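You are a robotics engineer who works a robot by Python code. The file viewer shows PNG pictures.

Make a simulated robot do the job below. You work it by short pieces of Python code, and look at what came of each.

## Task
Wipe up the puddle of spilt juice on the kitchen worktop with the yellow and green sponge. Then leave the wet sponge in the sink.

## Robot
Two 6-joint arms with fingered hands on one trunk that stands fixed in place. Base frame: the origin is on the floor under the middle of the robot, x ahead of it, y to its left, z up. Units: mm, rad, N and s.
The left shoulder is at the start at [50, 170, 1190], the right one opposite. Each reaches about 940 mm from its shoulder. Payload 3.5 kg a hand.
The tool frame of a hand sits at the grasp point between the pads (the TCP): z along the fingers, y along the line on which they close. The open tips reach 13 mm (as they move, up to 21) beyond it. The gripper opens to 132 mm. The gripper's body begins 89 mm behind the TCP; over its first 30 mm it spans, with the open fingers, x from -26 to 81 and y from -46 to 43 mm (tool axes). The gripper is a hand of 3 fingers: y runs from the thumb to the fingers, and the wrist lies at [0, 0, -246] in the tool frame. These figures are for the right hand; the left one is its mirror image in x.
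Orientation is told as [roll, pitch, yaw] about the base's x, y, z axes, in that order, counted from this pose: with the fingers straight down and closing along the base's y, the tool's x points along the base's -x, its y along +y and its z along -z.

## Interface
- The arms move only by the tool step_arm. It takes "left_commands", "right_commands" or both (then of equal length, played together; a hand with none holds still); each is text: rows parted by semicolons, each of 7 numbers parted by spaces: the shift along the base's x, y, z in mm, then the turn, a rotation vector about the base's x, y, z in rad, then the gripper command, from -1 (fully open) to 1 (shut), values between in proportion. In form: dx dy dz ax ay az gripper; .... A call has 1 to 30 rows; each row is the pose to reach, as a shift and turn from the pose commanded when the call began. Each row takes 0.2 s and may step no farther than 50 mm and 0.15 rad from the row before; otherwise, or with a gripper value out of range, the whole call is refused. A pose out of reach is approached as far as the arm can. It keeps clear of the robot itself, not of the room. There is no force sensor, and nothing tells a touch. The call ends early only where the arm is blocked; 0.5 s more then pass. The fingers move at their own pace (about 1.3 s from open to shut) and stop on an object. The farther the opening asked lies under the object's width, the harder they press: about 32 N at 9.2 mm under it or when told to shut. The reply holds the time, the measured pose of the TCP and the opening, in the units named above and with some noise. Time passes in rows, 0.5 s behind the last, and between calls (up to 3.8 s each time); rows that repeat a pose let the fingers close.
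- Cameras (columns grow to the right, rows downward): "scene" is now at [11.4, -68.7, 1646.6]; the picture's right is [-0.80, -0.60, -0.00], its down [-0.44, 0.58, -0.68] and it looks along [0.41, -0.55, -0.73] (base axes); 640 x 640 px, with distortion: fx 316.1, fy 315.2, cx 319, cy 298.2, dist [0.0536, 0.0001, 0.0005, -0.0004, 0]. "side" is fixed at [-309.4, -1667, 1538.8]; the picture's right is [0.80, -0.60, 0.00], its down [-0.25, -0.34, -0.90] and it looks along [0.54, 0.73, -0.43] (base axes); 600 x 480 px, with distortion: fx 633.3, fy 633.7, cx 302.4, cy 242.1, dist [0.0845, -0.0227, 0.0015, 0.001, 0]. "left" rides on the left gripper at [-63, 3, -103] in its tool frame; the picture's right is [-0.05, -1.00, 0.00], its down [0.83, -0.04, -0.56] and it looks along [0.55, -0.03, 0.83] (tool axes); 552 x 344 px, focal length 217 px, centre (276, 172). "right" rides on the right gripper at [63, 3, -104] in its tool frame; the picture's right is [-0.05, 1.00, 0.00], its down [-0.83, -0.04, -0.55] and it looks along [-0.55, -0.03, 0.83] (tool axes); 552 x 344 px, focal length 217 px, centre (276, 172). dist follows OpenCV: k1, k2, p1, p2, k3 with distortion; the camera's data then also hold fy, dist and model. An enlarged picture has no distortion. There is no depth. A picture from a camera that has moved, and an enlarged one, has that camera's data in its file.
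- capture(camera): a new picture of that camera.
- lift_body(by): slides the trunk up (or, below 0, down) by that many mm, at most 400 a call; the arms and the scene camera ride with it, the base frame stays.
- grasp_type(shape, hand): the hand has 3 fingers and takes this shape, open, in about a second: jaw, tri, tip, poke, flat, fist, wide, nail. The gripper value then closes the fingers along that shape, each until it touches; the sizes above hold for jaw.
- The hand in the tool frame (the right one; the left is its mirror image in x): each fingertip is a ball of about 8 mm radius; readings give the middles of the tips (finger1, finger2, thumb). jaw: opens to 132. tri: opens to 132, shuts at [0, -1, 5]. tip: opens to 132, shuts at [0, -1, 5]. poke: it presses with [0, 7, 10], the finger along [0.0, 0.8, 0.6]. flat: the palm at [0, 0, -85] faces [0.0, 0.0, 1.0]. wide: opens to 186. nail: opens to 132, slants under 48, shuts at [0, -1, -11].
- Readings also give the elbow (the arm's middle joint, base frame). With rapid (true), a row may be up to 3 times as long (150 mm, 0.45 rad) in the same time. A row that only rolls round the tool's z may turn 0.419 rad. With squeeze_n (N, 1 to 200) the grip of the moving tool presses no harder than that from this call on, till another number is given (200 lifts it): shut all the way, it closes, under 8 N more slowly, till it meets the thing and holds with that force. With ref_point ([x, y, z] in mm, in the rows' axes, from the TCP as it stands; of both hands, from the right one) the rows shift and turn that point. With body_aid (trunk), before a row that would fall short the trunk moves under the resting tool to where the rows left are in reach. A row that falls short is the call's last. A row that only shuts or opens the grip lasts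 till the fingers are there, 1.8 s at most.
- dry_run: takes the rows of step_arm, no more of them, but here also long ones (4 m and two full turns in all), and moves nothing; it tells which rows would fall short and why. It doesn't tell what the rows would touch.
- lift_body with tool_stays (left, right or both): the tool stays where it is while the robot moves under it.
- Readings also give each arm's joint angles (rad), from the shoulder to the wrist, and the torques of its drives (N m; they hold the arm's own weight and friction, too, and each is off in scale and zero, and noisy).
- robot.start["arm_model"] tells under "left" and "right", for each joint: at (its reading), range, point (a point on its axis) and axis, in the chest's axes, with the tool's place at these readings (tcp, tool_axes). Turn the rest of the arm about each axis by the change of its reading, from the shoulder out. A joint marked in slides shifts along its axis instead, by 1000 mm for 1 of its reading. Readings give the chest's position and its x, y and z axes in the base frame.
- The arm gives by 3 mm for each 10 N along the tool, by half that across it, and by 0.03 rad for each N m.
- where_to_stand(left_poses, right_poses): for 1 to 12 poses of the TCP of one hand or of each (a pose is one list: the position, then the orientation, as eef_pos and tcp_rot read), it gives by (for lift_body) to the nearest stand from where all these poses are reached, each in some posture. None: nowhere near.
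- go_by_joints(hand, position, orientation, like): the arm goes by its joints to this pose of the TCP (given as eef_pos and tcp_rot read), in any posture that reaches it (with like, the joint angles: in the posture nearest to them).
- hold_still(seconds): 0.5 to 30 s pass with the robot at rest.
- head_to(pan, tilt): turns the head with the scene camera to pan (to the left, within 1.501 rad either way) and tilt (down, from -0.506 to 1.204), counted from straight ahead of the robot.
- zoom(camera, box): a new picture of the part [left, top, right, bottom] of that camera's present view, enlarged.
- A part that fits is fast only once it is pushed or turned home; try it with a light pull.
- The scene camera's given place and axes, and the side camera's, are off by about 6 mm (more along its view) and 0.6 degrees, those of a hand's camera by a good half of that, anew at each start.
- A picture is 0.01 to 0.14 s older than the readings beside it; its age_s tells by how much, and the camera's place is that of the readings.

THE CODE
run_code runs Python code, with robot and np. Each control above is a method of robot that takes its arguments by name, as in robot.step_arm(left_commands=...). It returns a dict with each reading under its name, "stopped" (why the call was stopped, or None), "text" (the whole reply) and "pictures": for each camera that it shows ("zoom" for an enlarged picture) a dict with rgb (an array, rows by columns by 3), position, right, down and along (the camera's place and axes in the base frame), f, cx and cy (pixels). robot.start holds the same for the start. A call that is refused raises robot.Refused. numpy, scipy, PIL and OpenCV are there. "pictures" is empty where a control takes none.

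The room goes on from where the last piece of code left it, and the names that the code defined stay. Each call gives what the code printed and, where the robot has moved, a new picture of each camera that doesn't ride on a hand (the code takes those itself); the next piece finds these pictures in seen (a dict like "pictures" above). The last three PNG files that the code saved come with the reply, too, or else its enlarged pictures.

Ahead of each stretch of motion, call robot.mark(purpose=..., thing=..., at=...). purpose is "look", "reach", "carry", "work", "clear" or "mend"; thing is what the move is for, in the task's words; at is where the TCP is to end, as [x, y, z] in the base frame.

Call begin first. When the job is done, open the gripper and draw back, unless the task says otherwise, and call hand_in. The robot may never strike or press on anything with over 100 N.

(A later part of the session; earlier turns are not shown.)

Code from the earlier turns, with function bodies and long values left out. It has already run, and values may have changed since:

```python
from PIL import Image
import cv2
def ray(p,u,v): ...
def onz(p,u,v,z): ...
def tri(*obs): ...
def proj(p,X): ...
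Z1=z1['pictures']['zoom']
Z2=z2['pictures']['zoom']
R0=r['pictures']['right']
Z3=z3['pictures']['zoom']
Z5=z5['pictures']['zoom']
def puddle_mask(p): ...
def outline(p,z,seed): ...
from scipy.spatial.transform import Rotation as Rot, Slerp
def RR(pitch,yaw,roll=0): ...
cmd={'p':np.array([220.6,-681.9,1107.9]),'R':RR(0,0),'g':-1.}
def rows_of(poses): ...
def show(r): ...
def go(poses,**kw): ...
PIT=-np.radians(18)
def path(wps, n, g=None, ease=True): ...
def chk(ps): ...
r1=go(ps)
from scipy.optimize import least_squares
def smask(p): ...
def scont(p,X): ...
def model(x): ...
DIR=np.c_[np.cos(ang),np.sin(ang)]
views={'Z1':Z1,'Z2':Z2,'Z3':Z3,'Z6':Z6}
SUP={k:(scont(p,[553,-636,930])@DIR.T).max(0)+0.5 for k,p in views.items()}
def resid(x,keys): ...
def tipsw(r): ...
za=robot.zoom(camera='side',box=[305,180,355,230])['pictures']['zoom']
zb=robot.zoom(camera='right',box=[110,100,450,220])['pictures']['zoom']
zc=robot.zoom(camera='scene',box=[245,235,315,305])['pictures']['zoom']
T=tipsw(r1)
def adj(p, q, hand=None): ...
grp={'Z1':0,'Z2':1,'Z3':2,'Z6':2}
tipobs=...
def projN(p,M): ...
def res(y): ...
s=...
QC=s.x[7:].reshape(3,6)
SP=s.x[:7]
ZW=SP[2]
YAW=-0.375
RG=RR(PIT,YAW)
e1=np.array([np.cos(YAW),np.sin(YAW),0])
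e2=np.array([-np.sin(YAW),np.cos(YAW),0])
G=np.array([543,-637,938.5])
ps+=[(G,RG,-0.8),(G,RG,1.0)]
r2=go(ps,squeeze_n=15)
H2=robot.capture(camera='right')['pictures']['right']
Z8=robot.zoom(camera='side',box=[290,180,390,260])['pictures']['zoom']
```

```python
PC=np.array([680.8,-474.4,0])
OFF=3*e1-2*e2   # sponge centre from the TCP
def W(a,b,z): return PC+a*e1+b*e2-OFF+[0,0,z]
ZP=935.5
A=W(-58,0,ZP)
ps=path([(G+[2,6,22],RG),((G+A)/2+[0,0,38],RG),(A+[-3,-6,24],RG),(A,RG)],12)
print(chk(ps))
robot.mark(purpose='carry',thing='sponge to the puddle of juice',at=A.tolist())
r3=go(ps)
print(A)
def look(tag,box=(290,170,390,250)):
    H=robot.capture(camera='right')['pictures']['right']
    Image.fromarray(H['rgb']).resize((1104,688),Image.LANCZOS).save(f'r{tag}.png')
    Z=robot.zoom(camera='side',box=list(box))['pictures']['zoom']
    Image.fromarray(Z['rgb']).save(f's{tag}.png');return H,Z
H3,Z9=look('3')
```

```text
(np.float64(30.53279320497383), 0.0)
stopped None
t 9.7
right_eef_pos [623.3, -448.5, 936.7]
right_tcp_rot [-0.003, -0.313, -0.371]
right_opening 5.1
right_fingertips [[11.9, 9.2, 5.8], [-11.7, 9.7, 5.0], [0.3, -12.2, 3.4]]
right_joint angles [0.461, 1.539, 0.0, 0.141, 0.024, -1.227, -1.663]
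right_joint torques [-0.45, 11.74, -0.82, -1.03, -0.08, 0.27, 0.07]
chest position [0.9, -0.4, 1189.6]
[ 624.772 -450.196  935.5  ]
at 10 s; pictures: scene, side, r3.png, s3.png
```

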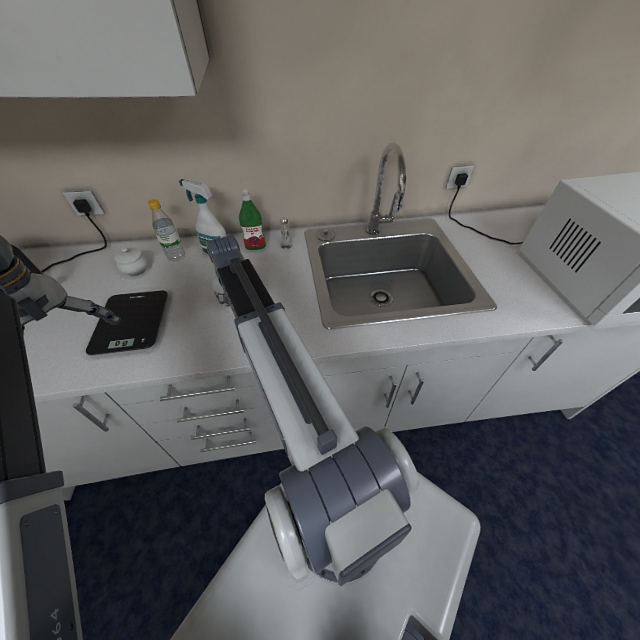

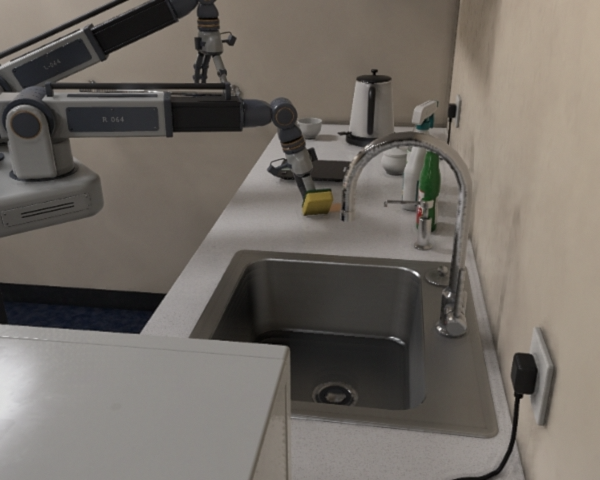

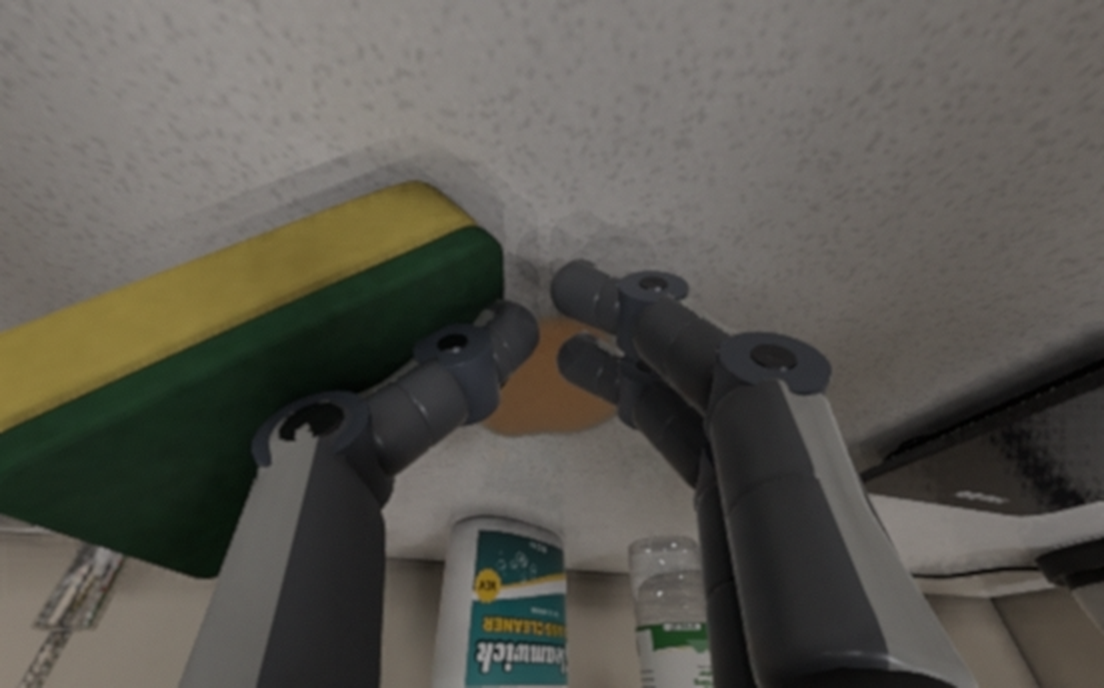

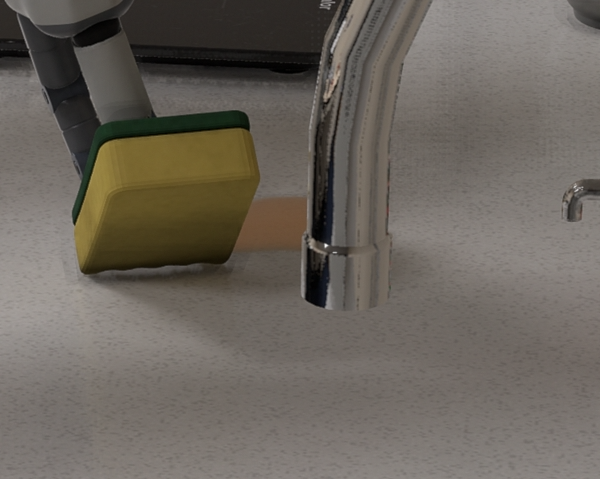

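```python
a=onz(adj(Z9,QC[1]),82,274,911.5);b=onz(adj(Z9,QC[1]),230,263,911.5);print(a,b,np.linalg.norm(b-a),np.degrees(np.arctan2(*(b-a)[[1,0]])))
print(tipsw(r3))
H3a=adj(H3,QC[2]);Z9a=adj(Z9,QC[1])
print(tri((H3a,415/2,181/2),(Z9a,82,274)))
print(onz(H3a,415/2,181/2,911.5))
m=(a+b)/2;d=(b-a)/np.linalg.norm(b-a);n=np.array([d[1],-d[0],0]);print(m+47*n)
```

```text
[ 580.456 -467.381  911.5  ] [ 638.714 -495.584  911.5  ] 64.72487862099676 -25.831902727874557
[[ 617.75  -436.488  927.491]
 [ 638.629 -444.071  935.518]
 [ 619.572 -460.151  933.408]]
(array([ 580.8, -466.7,  911.1]), [0.1, 0.1])
[ 580.55  -466.477  911.5  ]
[ 589.106 -523.786  911.5  ]
at 10 s; pictures: none, as the robot has not moved
```

```python
P2=-np.radians(8);Y2=np.radians(-115.8)
R2=RR(P2,Y2)
pre2=np.array([592,-517,992.])
p0=cmd['p'].copy();Ra=cmd['R']
sl=Slerp([0,1],Rot.concatenate([Ra,R2]))
ps=[(p0+[0,1,5],Ra,1),(p0+[1,3,14],Ra,1),(p0+[1,4,26],Ra,1),(p0+[1,3,38],sl(0.03),0.9)]
n=13
p1=ps[-1][0]
for i in range(1,n+1):
    t=i/n;u=0.03+0.97*(0.8*t+0.2*(0.5-0.5*np.cos(np.pi*t)));w=0.5-0.5*np.cos(np.pi*t)
    p=p1+(pre2-p1)*w;p[2]=p1[2]+(pre2[2]-p1[2])*(1-(1-t)**4)
    ps.append((p,sl(min(u,1)),0.9+(-0.6-0.9)*min(1,t*1.3)))
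print(chk(ps))
robot.mark(purpose='mend',thing='sponge that slipped from the fingers',at=pre2.tolist())
r4=go(ps)
H4,Z10=look('4',(270,160,370,240))
```

```text
(np.float64(12.041594578792296), 0.13733678280210068)
stopped None
t 14.1
right_eef_pos [591.4, -518.1, 992.3]
right_tcp_rot [-0.005, -0.14, -2.025]
right_opening 104.1
right_fingertips [[12.3, 60.5, 4.9], [-11.9, 60.3, 4.9], [0.5, -62.0, 3.8]]
right_joint angles [0.517, 1.646, 0.0, 0.222, -0.141, -1.641, -0.073]
right_joint torques [-0.38, 15.52, -0.68, 0.76, -0.03, -0.06, 0.09]
chest position [1.1, -0.7, 1189.6]
at 14 s; pictures: scene, side, r4.png, s4.png
```

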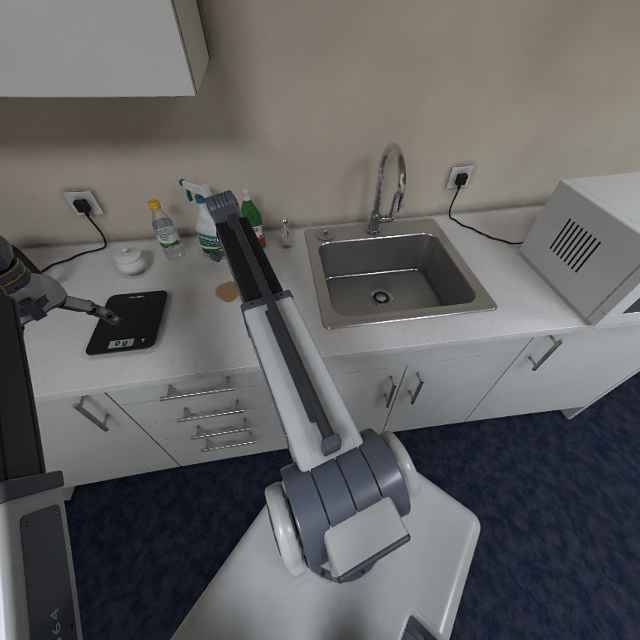

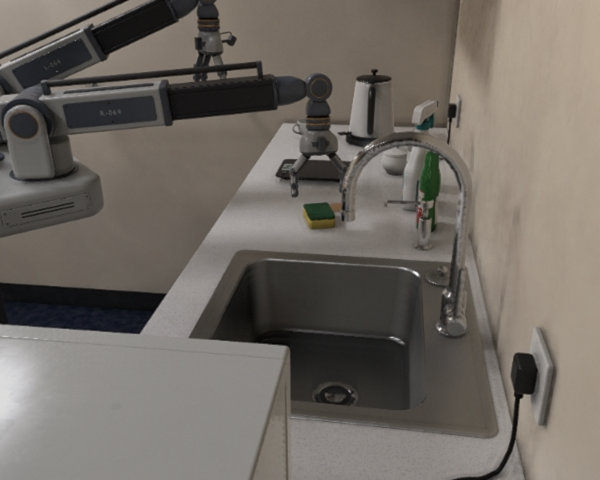

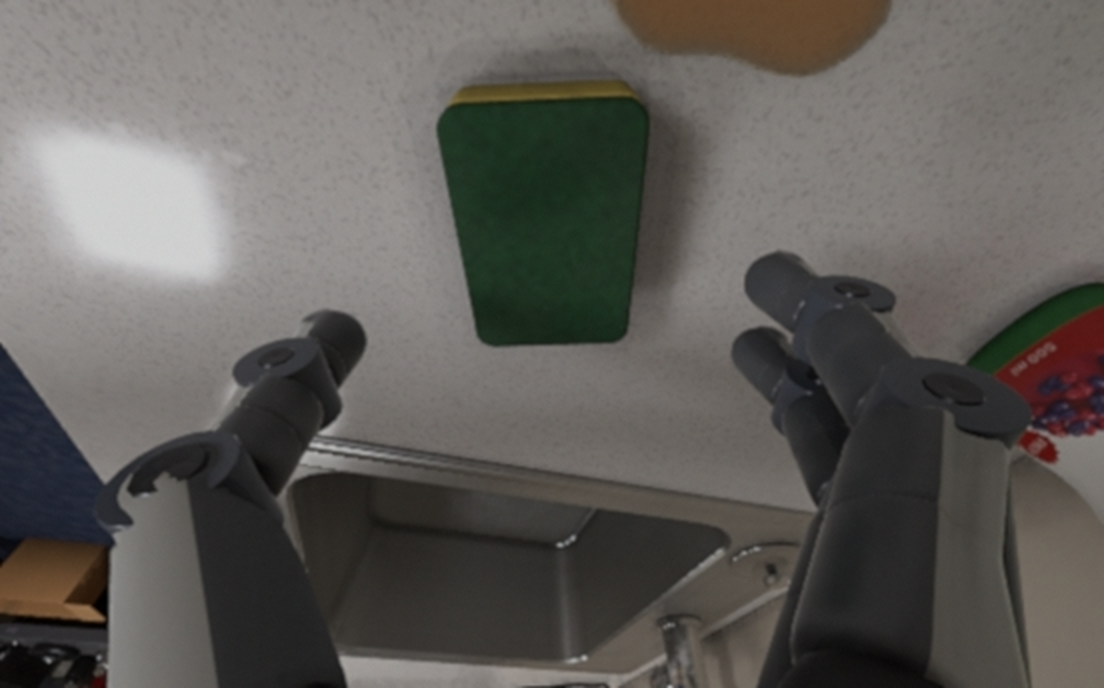

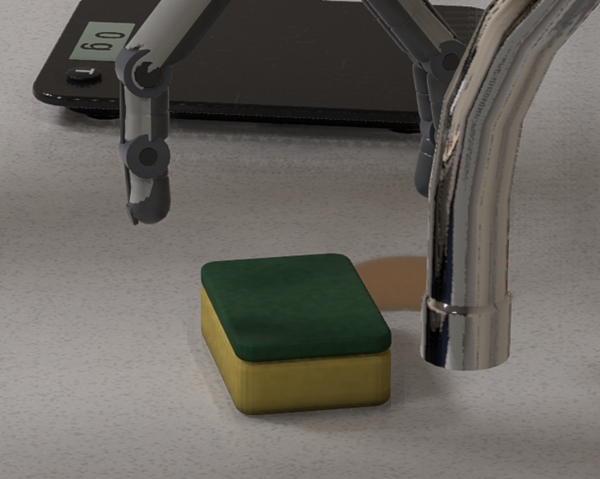

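```python
Z11=robot.zoom(camera='right',box=[160,20,400,185])['pictures']['zoom']
def fit(vs,X0,yaw0,fixdims=False):
    sup=[(scont(p,np.array(X0)+[0,0,25])@DIR.T).max(0)+0.5 for p in vs]
    def rs(x):
        M=model(x);o=[]
        for p,sp in zip(vs,sup):
            dist=(np.array(X0)-p['position'])@p['along'];o.append(((projN(p,M)@DIR.T).max(0)-sp)*dist/p['f'])
        return np.concatenate(o)
    s=least_squares(rs,np.r_[X0,yaw0,95,65,31],x_scale=[1,1,1,.02,1,1,1]);return s.x,np.sqrt(np.mean(s.fun**2))
x,e=fit([adj(Z11,QC[2]),adj(Z10,QC[1])],[589,-524,911],-0.45);print(x,e)
T4=tipsw(r4);print(T4)
for t in T4: print(proj(adj(Z10,QC[1]),t),2*proj(adj(H4,QC[2]),t))
print([onz(adj(H4,QC[2]),u/2,v/2,912) for u,v in ((615,2),(660,52),(800,75),(890,5))])
```

```text
[ 590.284 -519.112  911.97    -0.473   95.88    64.57    30.479] 0.29314262556299897
[[ 650.769 -534.341  985.432]
 [ 640.075 -555.786  988.81 ]
 [ 535.673 -490.882  988.774]]
[433.117 180.667] [770.248 276.905]
[446.786 193.135] [750.833 350.888]
[147.35  202.229] [333.66  334.184]
[array([ 642.493, -468.572,  912.   ]), array([ 650.458, -487.865,  912.   ]), array([ 690.412, -517.286,  912.   ]), array([ 718.02 , -510.764,  912.   ])]
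at 14 s; pictures: 030_zoom.png
```

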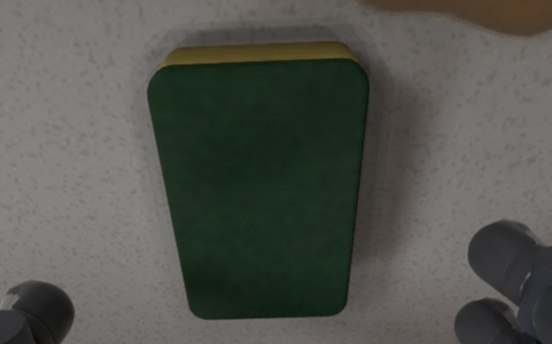

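```python
Y2=-0.473-np.pi/2;R2=RR(P2,Y2)
G2=np.array([590.6,-518.5,932.0])
ps=path([(np.array([590.8,-518.3,960]),R2),(G2,R2)],6,g=-0.35)
ps+=[(G2,R2,-0.35),(G2,R2,0.24),(G2,R2,0.24)]
robot.mark(purpose='mend',thing='regrip the sponge across its width',at=G2.tolist())
r5=go(ps,squeeze_n=12)
print(tipsw(r5))
H5,Z12=look('5',(280,170,360,240))
```

```text
stopped None
t 16.8
right_eef_pos [588.8, -519.0, 933.3]
right_tcp_rot [-0.007, -0.139, -2.038]
right_opening 55.8
right_fingertips [[12.1, 35.4, 5.6], [-12.7, 36.0, 6.3], [0.1, -38.4, 4.5]]
right_joint angles [0.518, 1.553, 0.0, 0.22, -0.141, -1.552, -0.047]
right_joint torques [-0.83, 14.79, -0.76, -1.16, -0.09, 0.08, 0.07]
chest position [1.0, -0.6, 1189.6]
[[ 625.403 -524.95   925.832]
 [ 614.828 -547.234  928.571]
 [ 554.269 -502.126  929.096]]
at 17 s; pictures: scene, side, r5.png, s5.png
```

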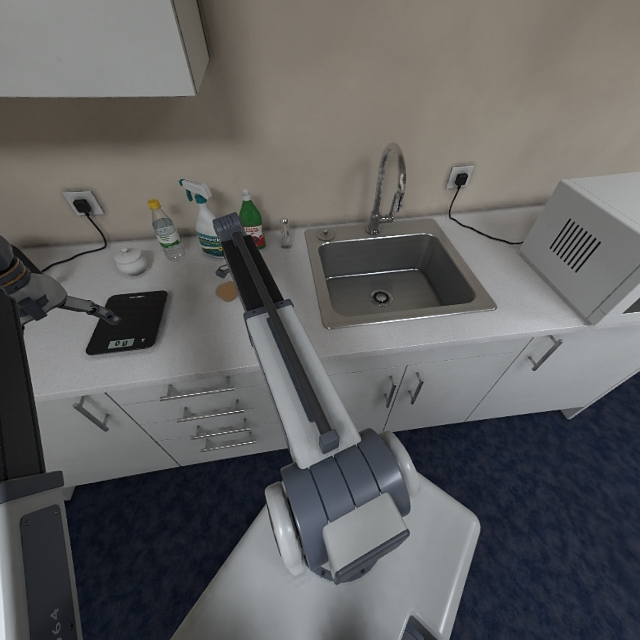

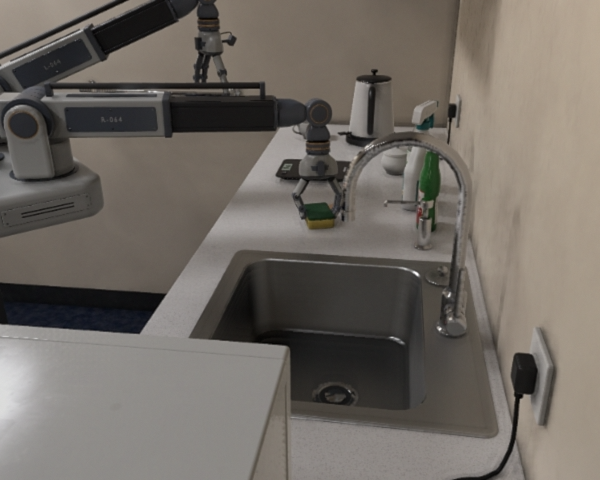

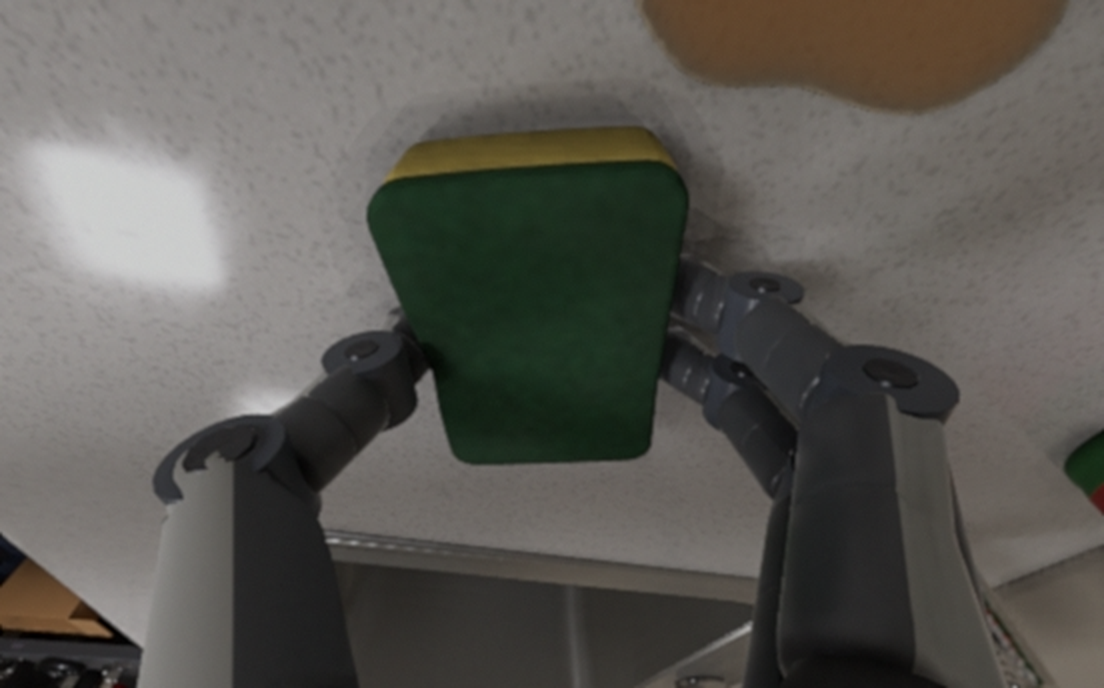

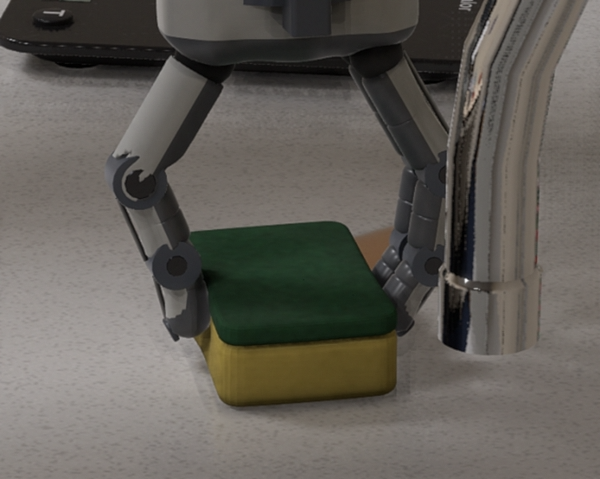

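```python
Pa=outline(adj(Z1,QC[0]),912.5,(120,372));Pb=outline(adj(Z3,QC[2]),912.5,(410,243));Pc=outline(adj(H5,QC[2]),912.5,(430,20))
import matplotlib;matplotlib.use('Agg');import matplotlib.pyplot as plt
plt.figure(figsize=(6,6))
for P in (Pa,Pb,Pc): plt.plot(P[:,0],P[:,1],'.-')
plt.axis('equal');plt.grid()
for adeg in (-27,-35,-42):
    a=np.radians(adeg);f1=np.array([np.cos(a),np.sin(a),0]);f2=np.array([-np.sin(a),np.cos(a),0])
    Q=np.r_[Pa,Pb,Pc]-[684,-477,0];print(adeg,(Q@f1).min(),(Q@f1).max(),(Q@f2).min(),(Q@f2).max())
plt.savefig('p.png')
```

```text
Traceback (most recent call last):
  File "code15", line 3, in <module>
    import matplotlib;matplotlib.use('Agg');import matplotlib.pyplot as plt
    ^^^^^^^^^^^^^^^^^
ModuleNotFoundError: No module named 'matplotlib'
at 17 s; pictures: none, as the robot has not moved
```

```python
im=np.full((600,600,3),255,np.uint8)
for P,c in ((Pa,(255,0,0)),(Pb,(0,150,0)),(Pc,(0,0,255))):
    for q in P: cv2.circle(im,(int(300+4*(q[0]-684)),int(300-4*(q[1]+477))),2,c,-1)
cv2.line(im,(300,0),(300,600),(200,200,200));cv2.line(im,(0,300),(600,300),(200,200,200))
Image.fromarray(im).save('p.png')
for adeg in (-27,-35,-42):
    a=np.radians(adeg);f1=np.array([np.cos(a),np.sin(a),0]);f2=np.array([-np.sin(a),np.cos(a),0])
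    Q=np.r_[Pa,Pb,Pc]-[684,-477,0];print(adeg,(Q@f1).min(),(Q@f1).max(),(Q@f2).min(),(Q@f2).max())
a=np.radians(-32);f1=np.array([np.cos(a),np.sin(a),0]);f2=np.array([-np.sin(a),np.cos(a),0])
R3=RR(P2,a)
def V(u,v,z): return np.array([684,-477,z])+u*f1+v*f2
print(robot.dry_run(right_commands=rows_of([(V(0,-60,950),R3,.24),(V(12,-60,930),R3,.24),(V(12,55,930),R3,.24),(V(-12,55,930),R3,.24)]))['text'])
```

```text
-27 -46.93029428733809 43.05772403013867 -32.0407034161138 34.82730961734524
-35 -46.85792875773902 45.02991076813864 -29.068054033610142 34.729845921002195
-42 -47.0569089151201 46.27050303818626 -30.335359521978177 34.83891191132523
every row is in reach
right fingertips at the last pose, as now bent (base frame): [[712.0, -388.0, 923.0], [732.0, -400.0, 927.0], [683.0, -457.0, 926.0]]
at 17 s; pictures: scene, side, p.png
```

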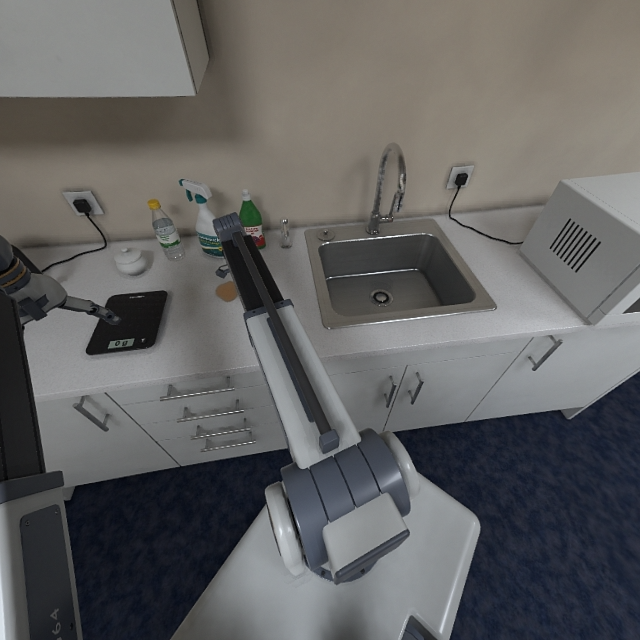

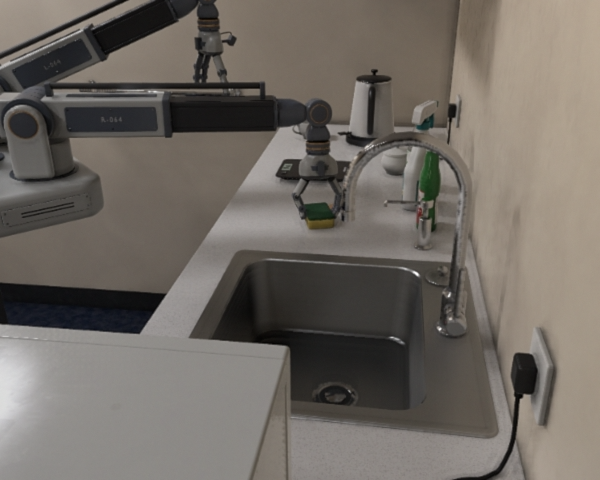

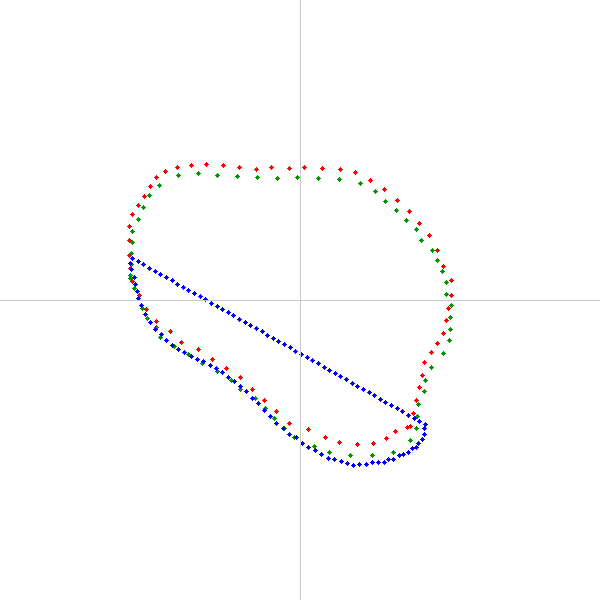

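```python
ZP=930.3;GG=0.24
A=V(9,-54,ZP)
p0=cmd['p'].copy();sl=Slerp([0,1],Rot.concatenate([cmd['R'],R3]))
ps=[(p0+[0,0,6],cmd['R'],GG)]
n=12
for i in range(1,n+1):
    t=i/n;u=0.75*t+0.25*(0.5-0.5*np.cos(np.pi*t));w=0.5-0.5*np.cos(np.pi*t)
    p=p0+(A-p0)*w;p[2]=p0[2]+10+11*np.sin(np.pi*min(1,t*1.0))**0.7 if i<n else p0[2]+9
    ps.append((p,sl(min(1,u)),GG))
ps+=[(A+[0,0,4],R3,GG),(A,R3,GG)]
print(chk(ps))
robot.mark(purpose='carry',thing='sponge to the puddle of juice',at=A.tolist())
r6=go(ps)
H6,Z13=look('6',(285,170,375,240))
if r6['right_opening']>52.5:
    B=V(9,50,ZP)
    ps=[(A+(B-A)*i/16,R3,GG) for i in range(1,17)]
    robot.mark(purpose='work',thing='wipe up the puddle of juice',at=B.tolist())
    r7=go(ps)
    H7,Z14=look('7',(285,170,375,240))
```

```text
(np.float64(9.448223636189368), 0.14088338407980439)
stopped None
t 20.2
right_eef_pos [661.4, -528.8, 930.8]
right_tcp_rot [0.001, -0.14, -0.558]
right_opening 48.1
right_fingertips [[12.1, 31.1, 6.3], [-12.4, 30.7, 6.1], [0.5, -36.2, 4.9]]
right_joint angles [0.527, 1.552, 0.0, 0.255, -0.005, -1.412, -1.539]
right_joint torques [-1.44, 14.89, -0.79, -0.99, 0.06, 0.09, 0.07]
chest position [0.9, -0.6, 1189.6]
at 20 s; pictures: scene, side, r6.png, s6.png
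```

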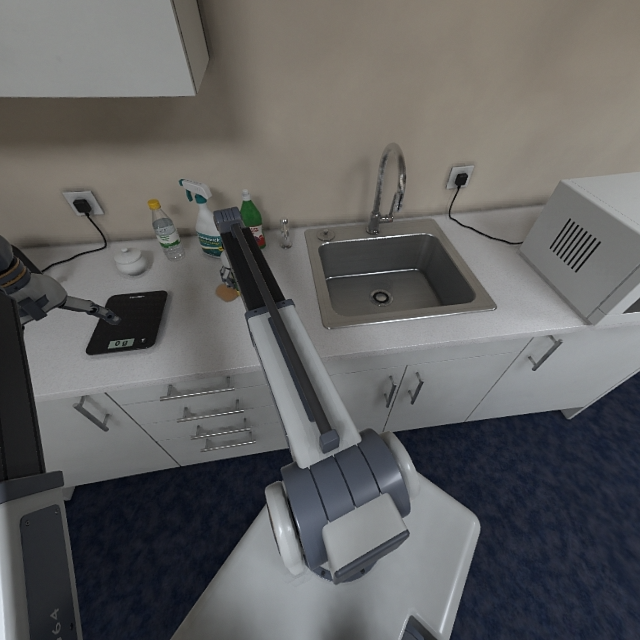

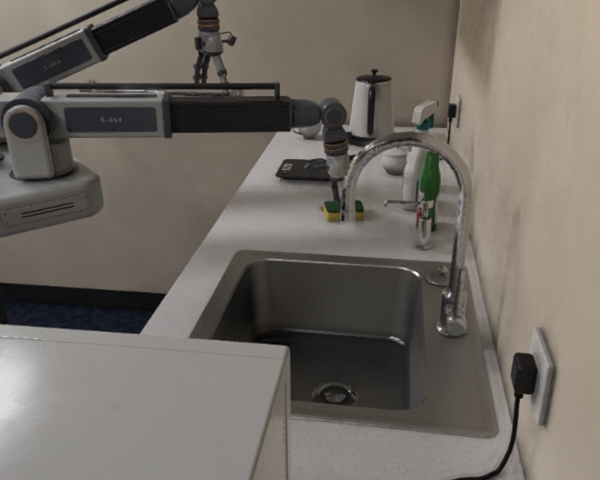

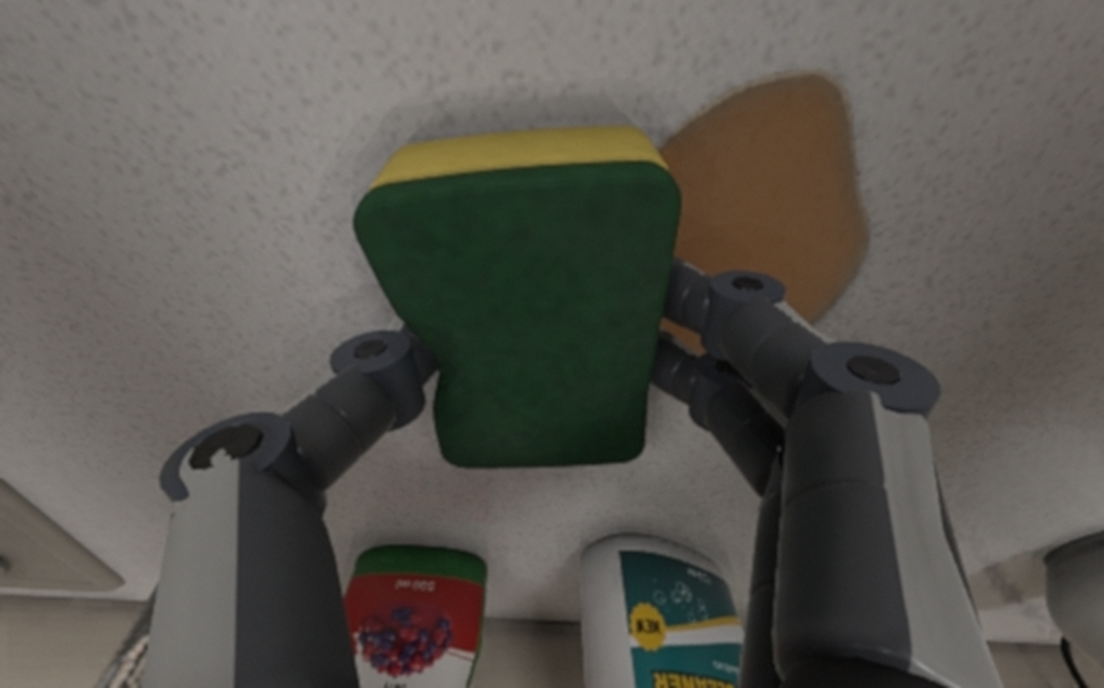

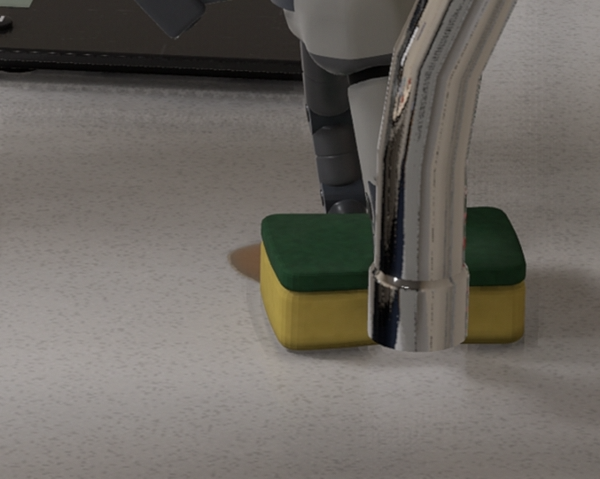

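```python
B=V(9,50,ZP)
ps=[(A+(B-A)*i/16,R3,GG) for i in range(1,17)]
robot.mark(purpose='work',thing='wipe up the puddle of juice',at=B.tolist())
r7=go(ps)
H7,Z14=look('7',(285,170,375,240))
```

```text
stopped None
t 23.8
right_eef_pos [718.2, -439.0, 932.0]
right_tcp_rot [-0.003, -0.139, -0.56]
right_opening 47.7
right_fingertips [[12.1, 31.1, 6.3], [-12.4, 30.7, 6.1], [0.5, -36.2, 4.9]]
right_joint angles [0.374, 1.553, 0.0, 0.265, -0.028, -1.415, -1.382]
right_joint torques [-1.22, 16.15, -0.72, -1.31, 0.08, 0.18, 0.05]
chest position [1.2, -0.5, 1189.5]
at 24 s; pictures: scene, side, r7.png, s7.png
```

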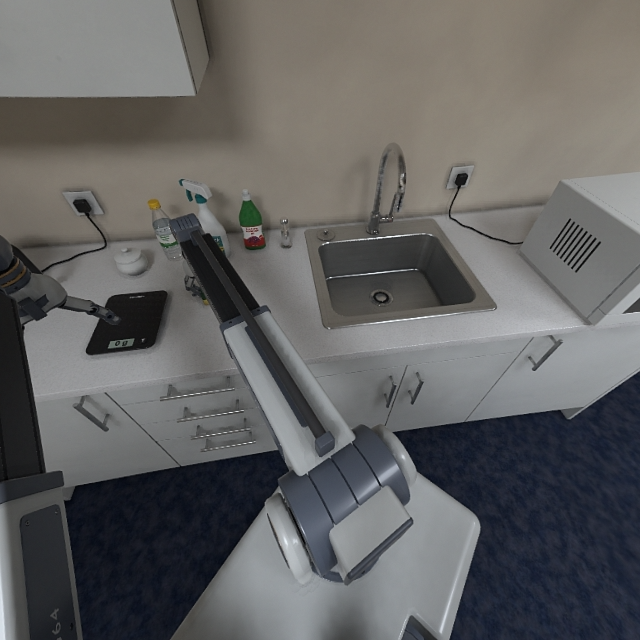

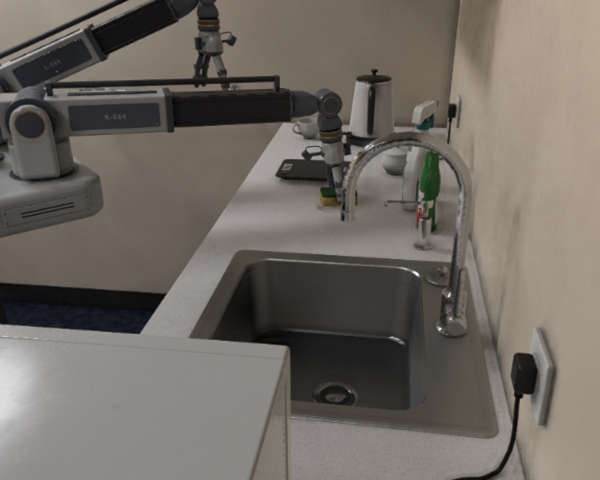

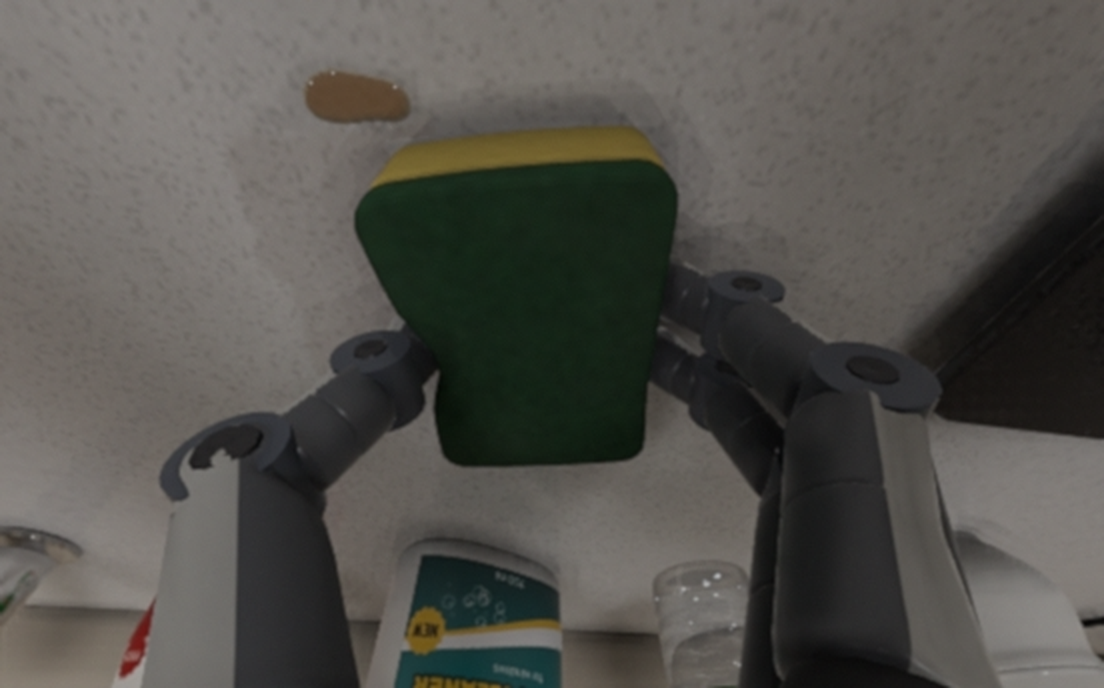

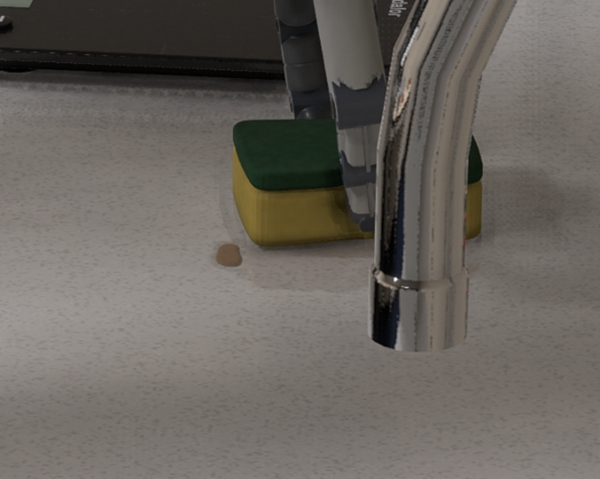

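```python
Pr=outline(adj(H7,QC[2]),912.5,(175,48));Q=Pr-V(0,0,912.5);print((Q@f1).min(),(Q@f1).max(),(Q@f2).min(),(Q@f2).max())
C=V(-20,-42,ZP)
ps=path([(V(-6,54,ZP),R3),(V(-19,44,ZP),R3),(V(-21,20,ZP),R3),(C,R3)],19,ease=False)
print(chk(ps))
robot.mark(purpose='work',thing='wipe up the rest of the juice',at=C.tolist())
r8=go(ps)
H8,Z15=look('8',(285,170,375,240))
```

```text
-52.63954629778167 -43.567193313177995 -2.1828533833406616 19.753586217757924
(np.float64(7.509378816471073), 2.775557561562892e-17)
stopped None
t 28.0
right_eef_pos [642.5, -501.4, 931.4]
right_tcp_rot [0.001, -0.139, -0.558]
right_opening 47.9
right_fingertips [[12.1, 31.1, 6.3], [-12.4, 30.7, 6.1], [-0.9, -35.3, 5.0]]
right_joint angles [0.508, 1.552, 0.0, 0.225, -0.007, -1.41, -1.518]
right_joint torques [-0.25, 14.13, -0.86, -1.38, -0.21, 0.17, 0.09]
chest position [1.0, -0.5, 1189.6]
at 28 s; pictures: scene, side, r8.png, s8.png
```

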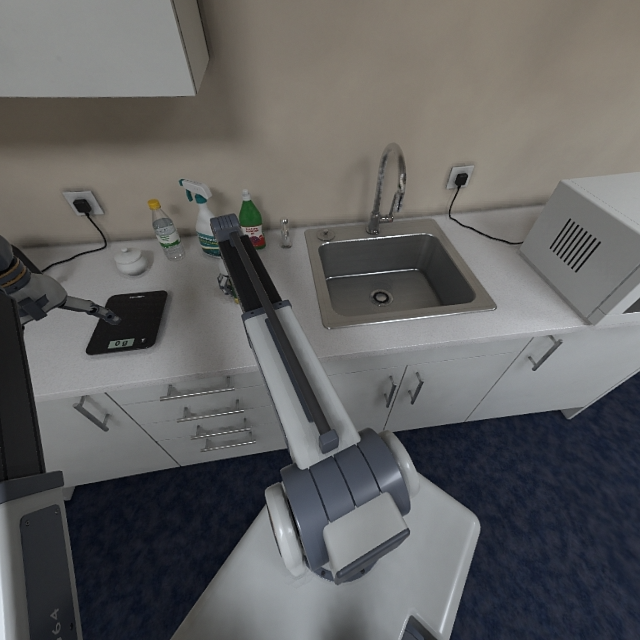

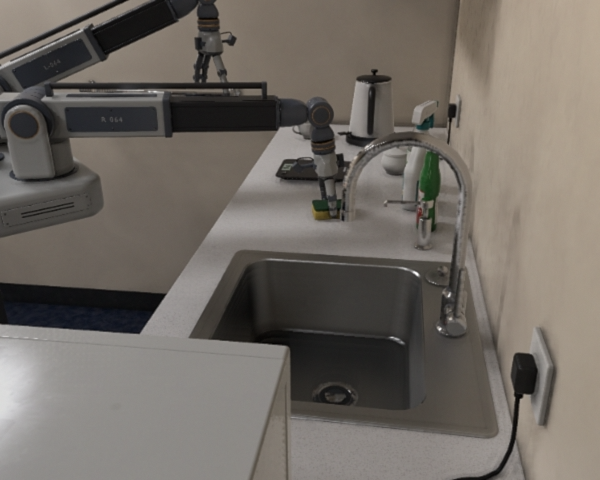

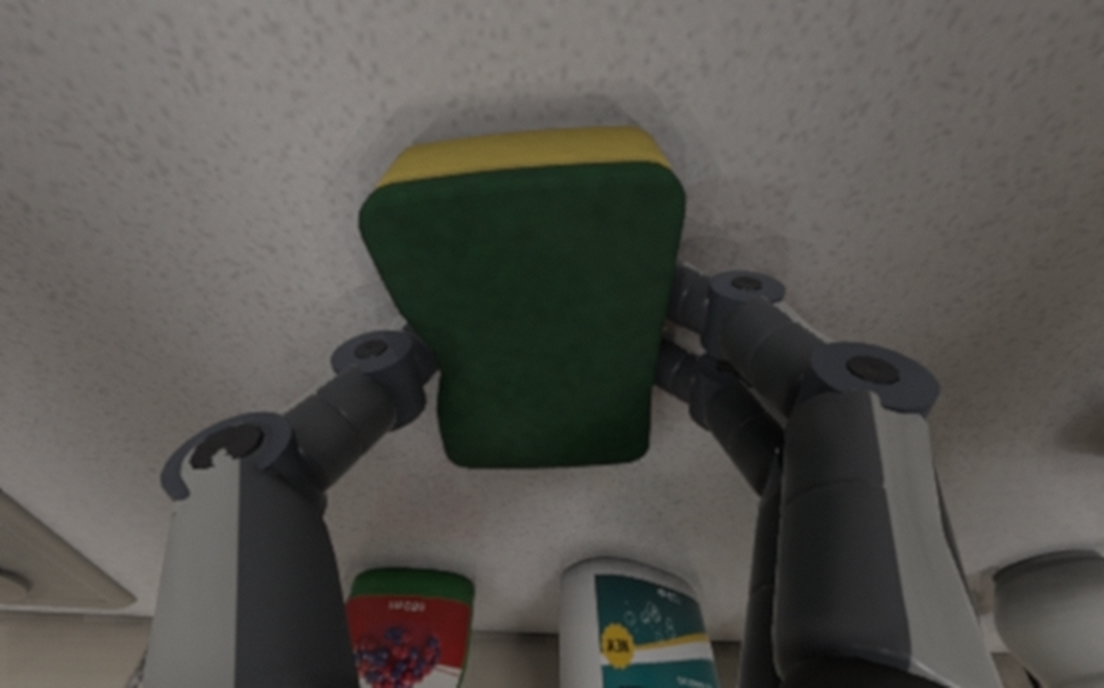

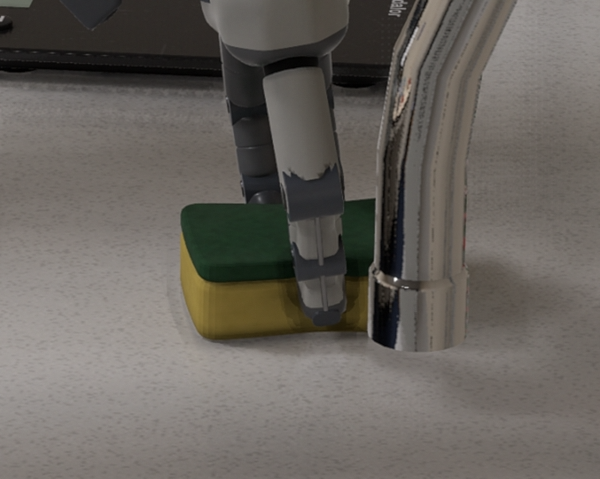

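```python
Zs=robot.zoom(camera='scene',box=[300,140,500,340])['pictures']['zoom']
Image.fromarray(Zs['rgb']).save('zs.png')
S=adj(seen['scene'],QC[0]);D=adj(seen['side'],QC[1]);Z5a=adj(Z5,QC[1])
U=np.array([0.70,0.714,0]);Vv=np.array([0.714,-0.70,0])
def uv(p): p=np.array(p);return np.array([p@U,p@Vv,p[2]]).round(0)
dr=tri((S,380.5,296.5),(Z5a,279,401),(adj(R0,QC[2]),357/2,248/2));print(dr,uv(dr[0]))
sp=tri((S,395,212),(Z5a,298,143));print(sp,uv(sp[0]))
for nm,(u,v) in dict(front1=(350,314),front2=(460,304),left1=(330,300),left2=(321,255),back1=(335,241),back2=(425,233),right=(470,290)).items(): print(nm,uv(onz(S,u,v,914)))
print('floor back-left',uv(onz(adj(R0,QC[2]),440/2,407/2,dr[0][2]+15)),'floor front-left',uv(onz(adj(R0,QC[2]),600/2,268/2,dr[0][2]+15)))
print('plug',uv([612,-913,930]))
for (u,v,yw,pt) in ((-315,815,-50,-9),(-315,825,-50,-10)):
    p=u*U+v*Vv;print(p)
    Rk=RR(np.radians(pt),np.radians(yw))
    print(robot.dry_run(right_commands=rows_of([(p+[0,0,980],Rk,GG),(p+[0,0,762],Rk,GG)]))['text'])
```

```text
(array([ 328.2, -906.6,  744.8]), [2.9, 1.2, 4.0]) [-418.  869.  745.]
(array([ 343.8, -911.5, 1115.6]), [0.8, 0.8]) [-410.  884. 1116.]
front1 [-234.  662.  914.]
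front2 [-580.  651.  914.]
left1 [-184.  729.  914.]
left2 [-191.  956.  914.]
back1 [-258. 1032.  914.]
back2 [-617. 1029.  914.]
right [-640.  704.  914.]
floor back-left [-224.  989.  760.] floor front-left [-205.  698.  760.]
plug [-223. 1076.  930.]
[ 361.41 -795.41    0.  ]
every row is in reach
right fingertips at the last pose, as now bent (base frame): [[378.0, -767.0, 755.0], [393.0, -785.0, 759.0], [335.0, -818.0, 758.0]]
[ 368.55 -802.41    0.  ]
every row is in reach
right fingertips at the last pose, as now bent (base frame): [[385.0, -774.0, 755.0], [400.0, -792.0, 759.0], [342.0, -826.0, 758.0]]
at 28 s; pictures: scene, side, zs.png
```

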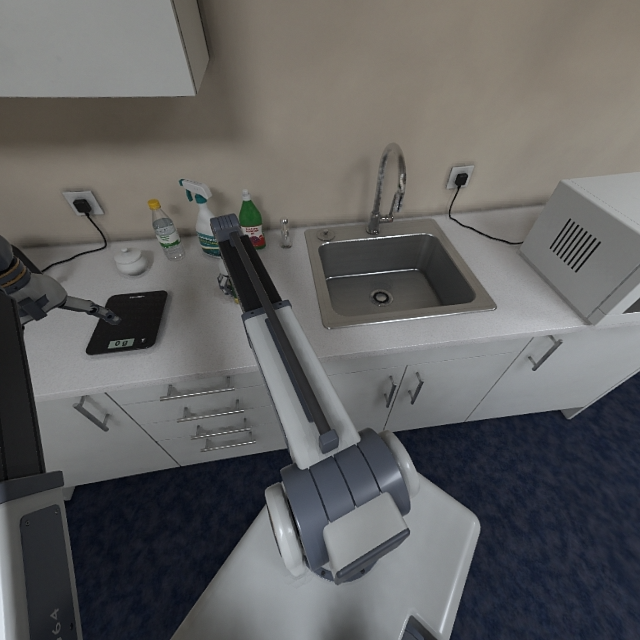

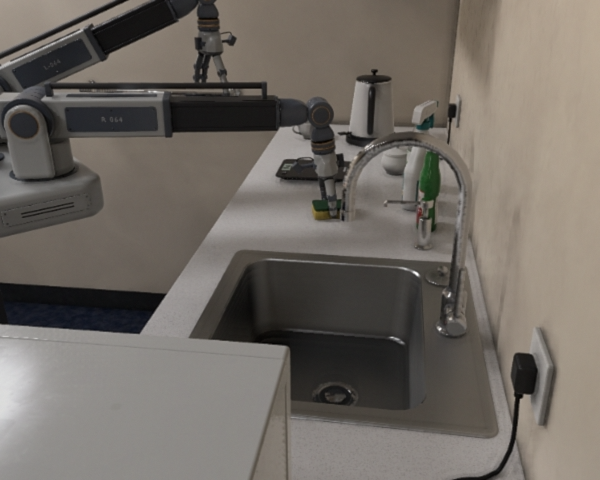

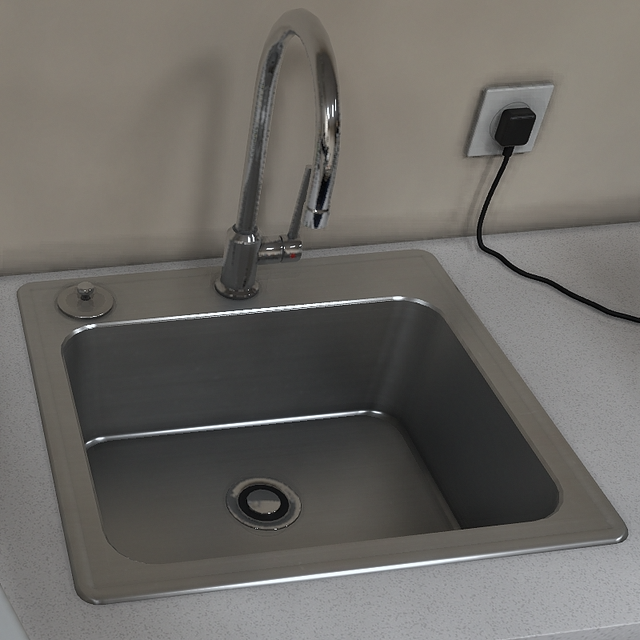

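```python
K=(-318*U+810*Vv);RK=RR(np.radians(-8.5),np.radians(-48))
p0=cmd['p'].copy()
over=K+[0,0,950]
ps=path([(p0+[-8,-8,22],R3),(p0+[-60,-62,48],RR(P2,np.radians(-35))),(K+[55,56,980],RR(P2,np.radians(-45))),(K+[10,10,968],RK),(over,RK)],15)
print(chk(ps))
robot.mark(purpose='carry',thing='wet sponge to the sink',at=(K+[0,0,768]).tolist())
r9=go(ps)
H9=robot.capture(camera='right')['pictures']['right']
Image.fromarray(H9['rgb']).resize((1104,688),Image.LANCZOS).save('r9.png')
Z16=robot.zoom(camera='scene',box=[180,245,300,345])['pictures']['zoom'];Image.fromarray(Z16['rgb']).save('z16.png')
Z17=robot.zoom(camera='side',box=[280,170,390,260])['pictures']['zoom'];Image.fromarray(Z17['rgb']).save('z17.png')
```

```text
(np.float64(40.42031468274855), 0.028386234133294334)
stopped None
t 32.0
right_eef_pos [355.9, -793.6, 952.1]
right_tcp_rot [-0.006, -0.143, -0.842]
right_opening 47.7
right_fingertips [[12.1, 31.1, 6.3], [-12.4, 30.7, 6.1], [-0.9, -35.3, 5.0]]
right_joint angles [1.127, 1.583, 0.0, 0.239, 0.037, -1.442, -1.861]
right_joint torques [-1.07, 15.87, -0.66, -0.12, -0.01, 0.13, 0.11]
chest position [0.6, -1.7, 1188.3]
at 32 s; pictures: scene, side, r9.png, z16.png, z17.png
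```

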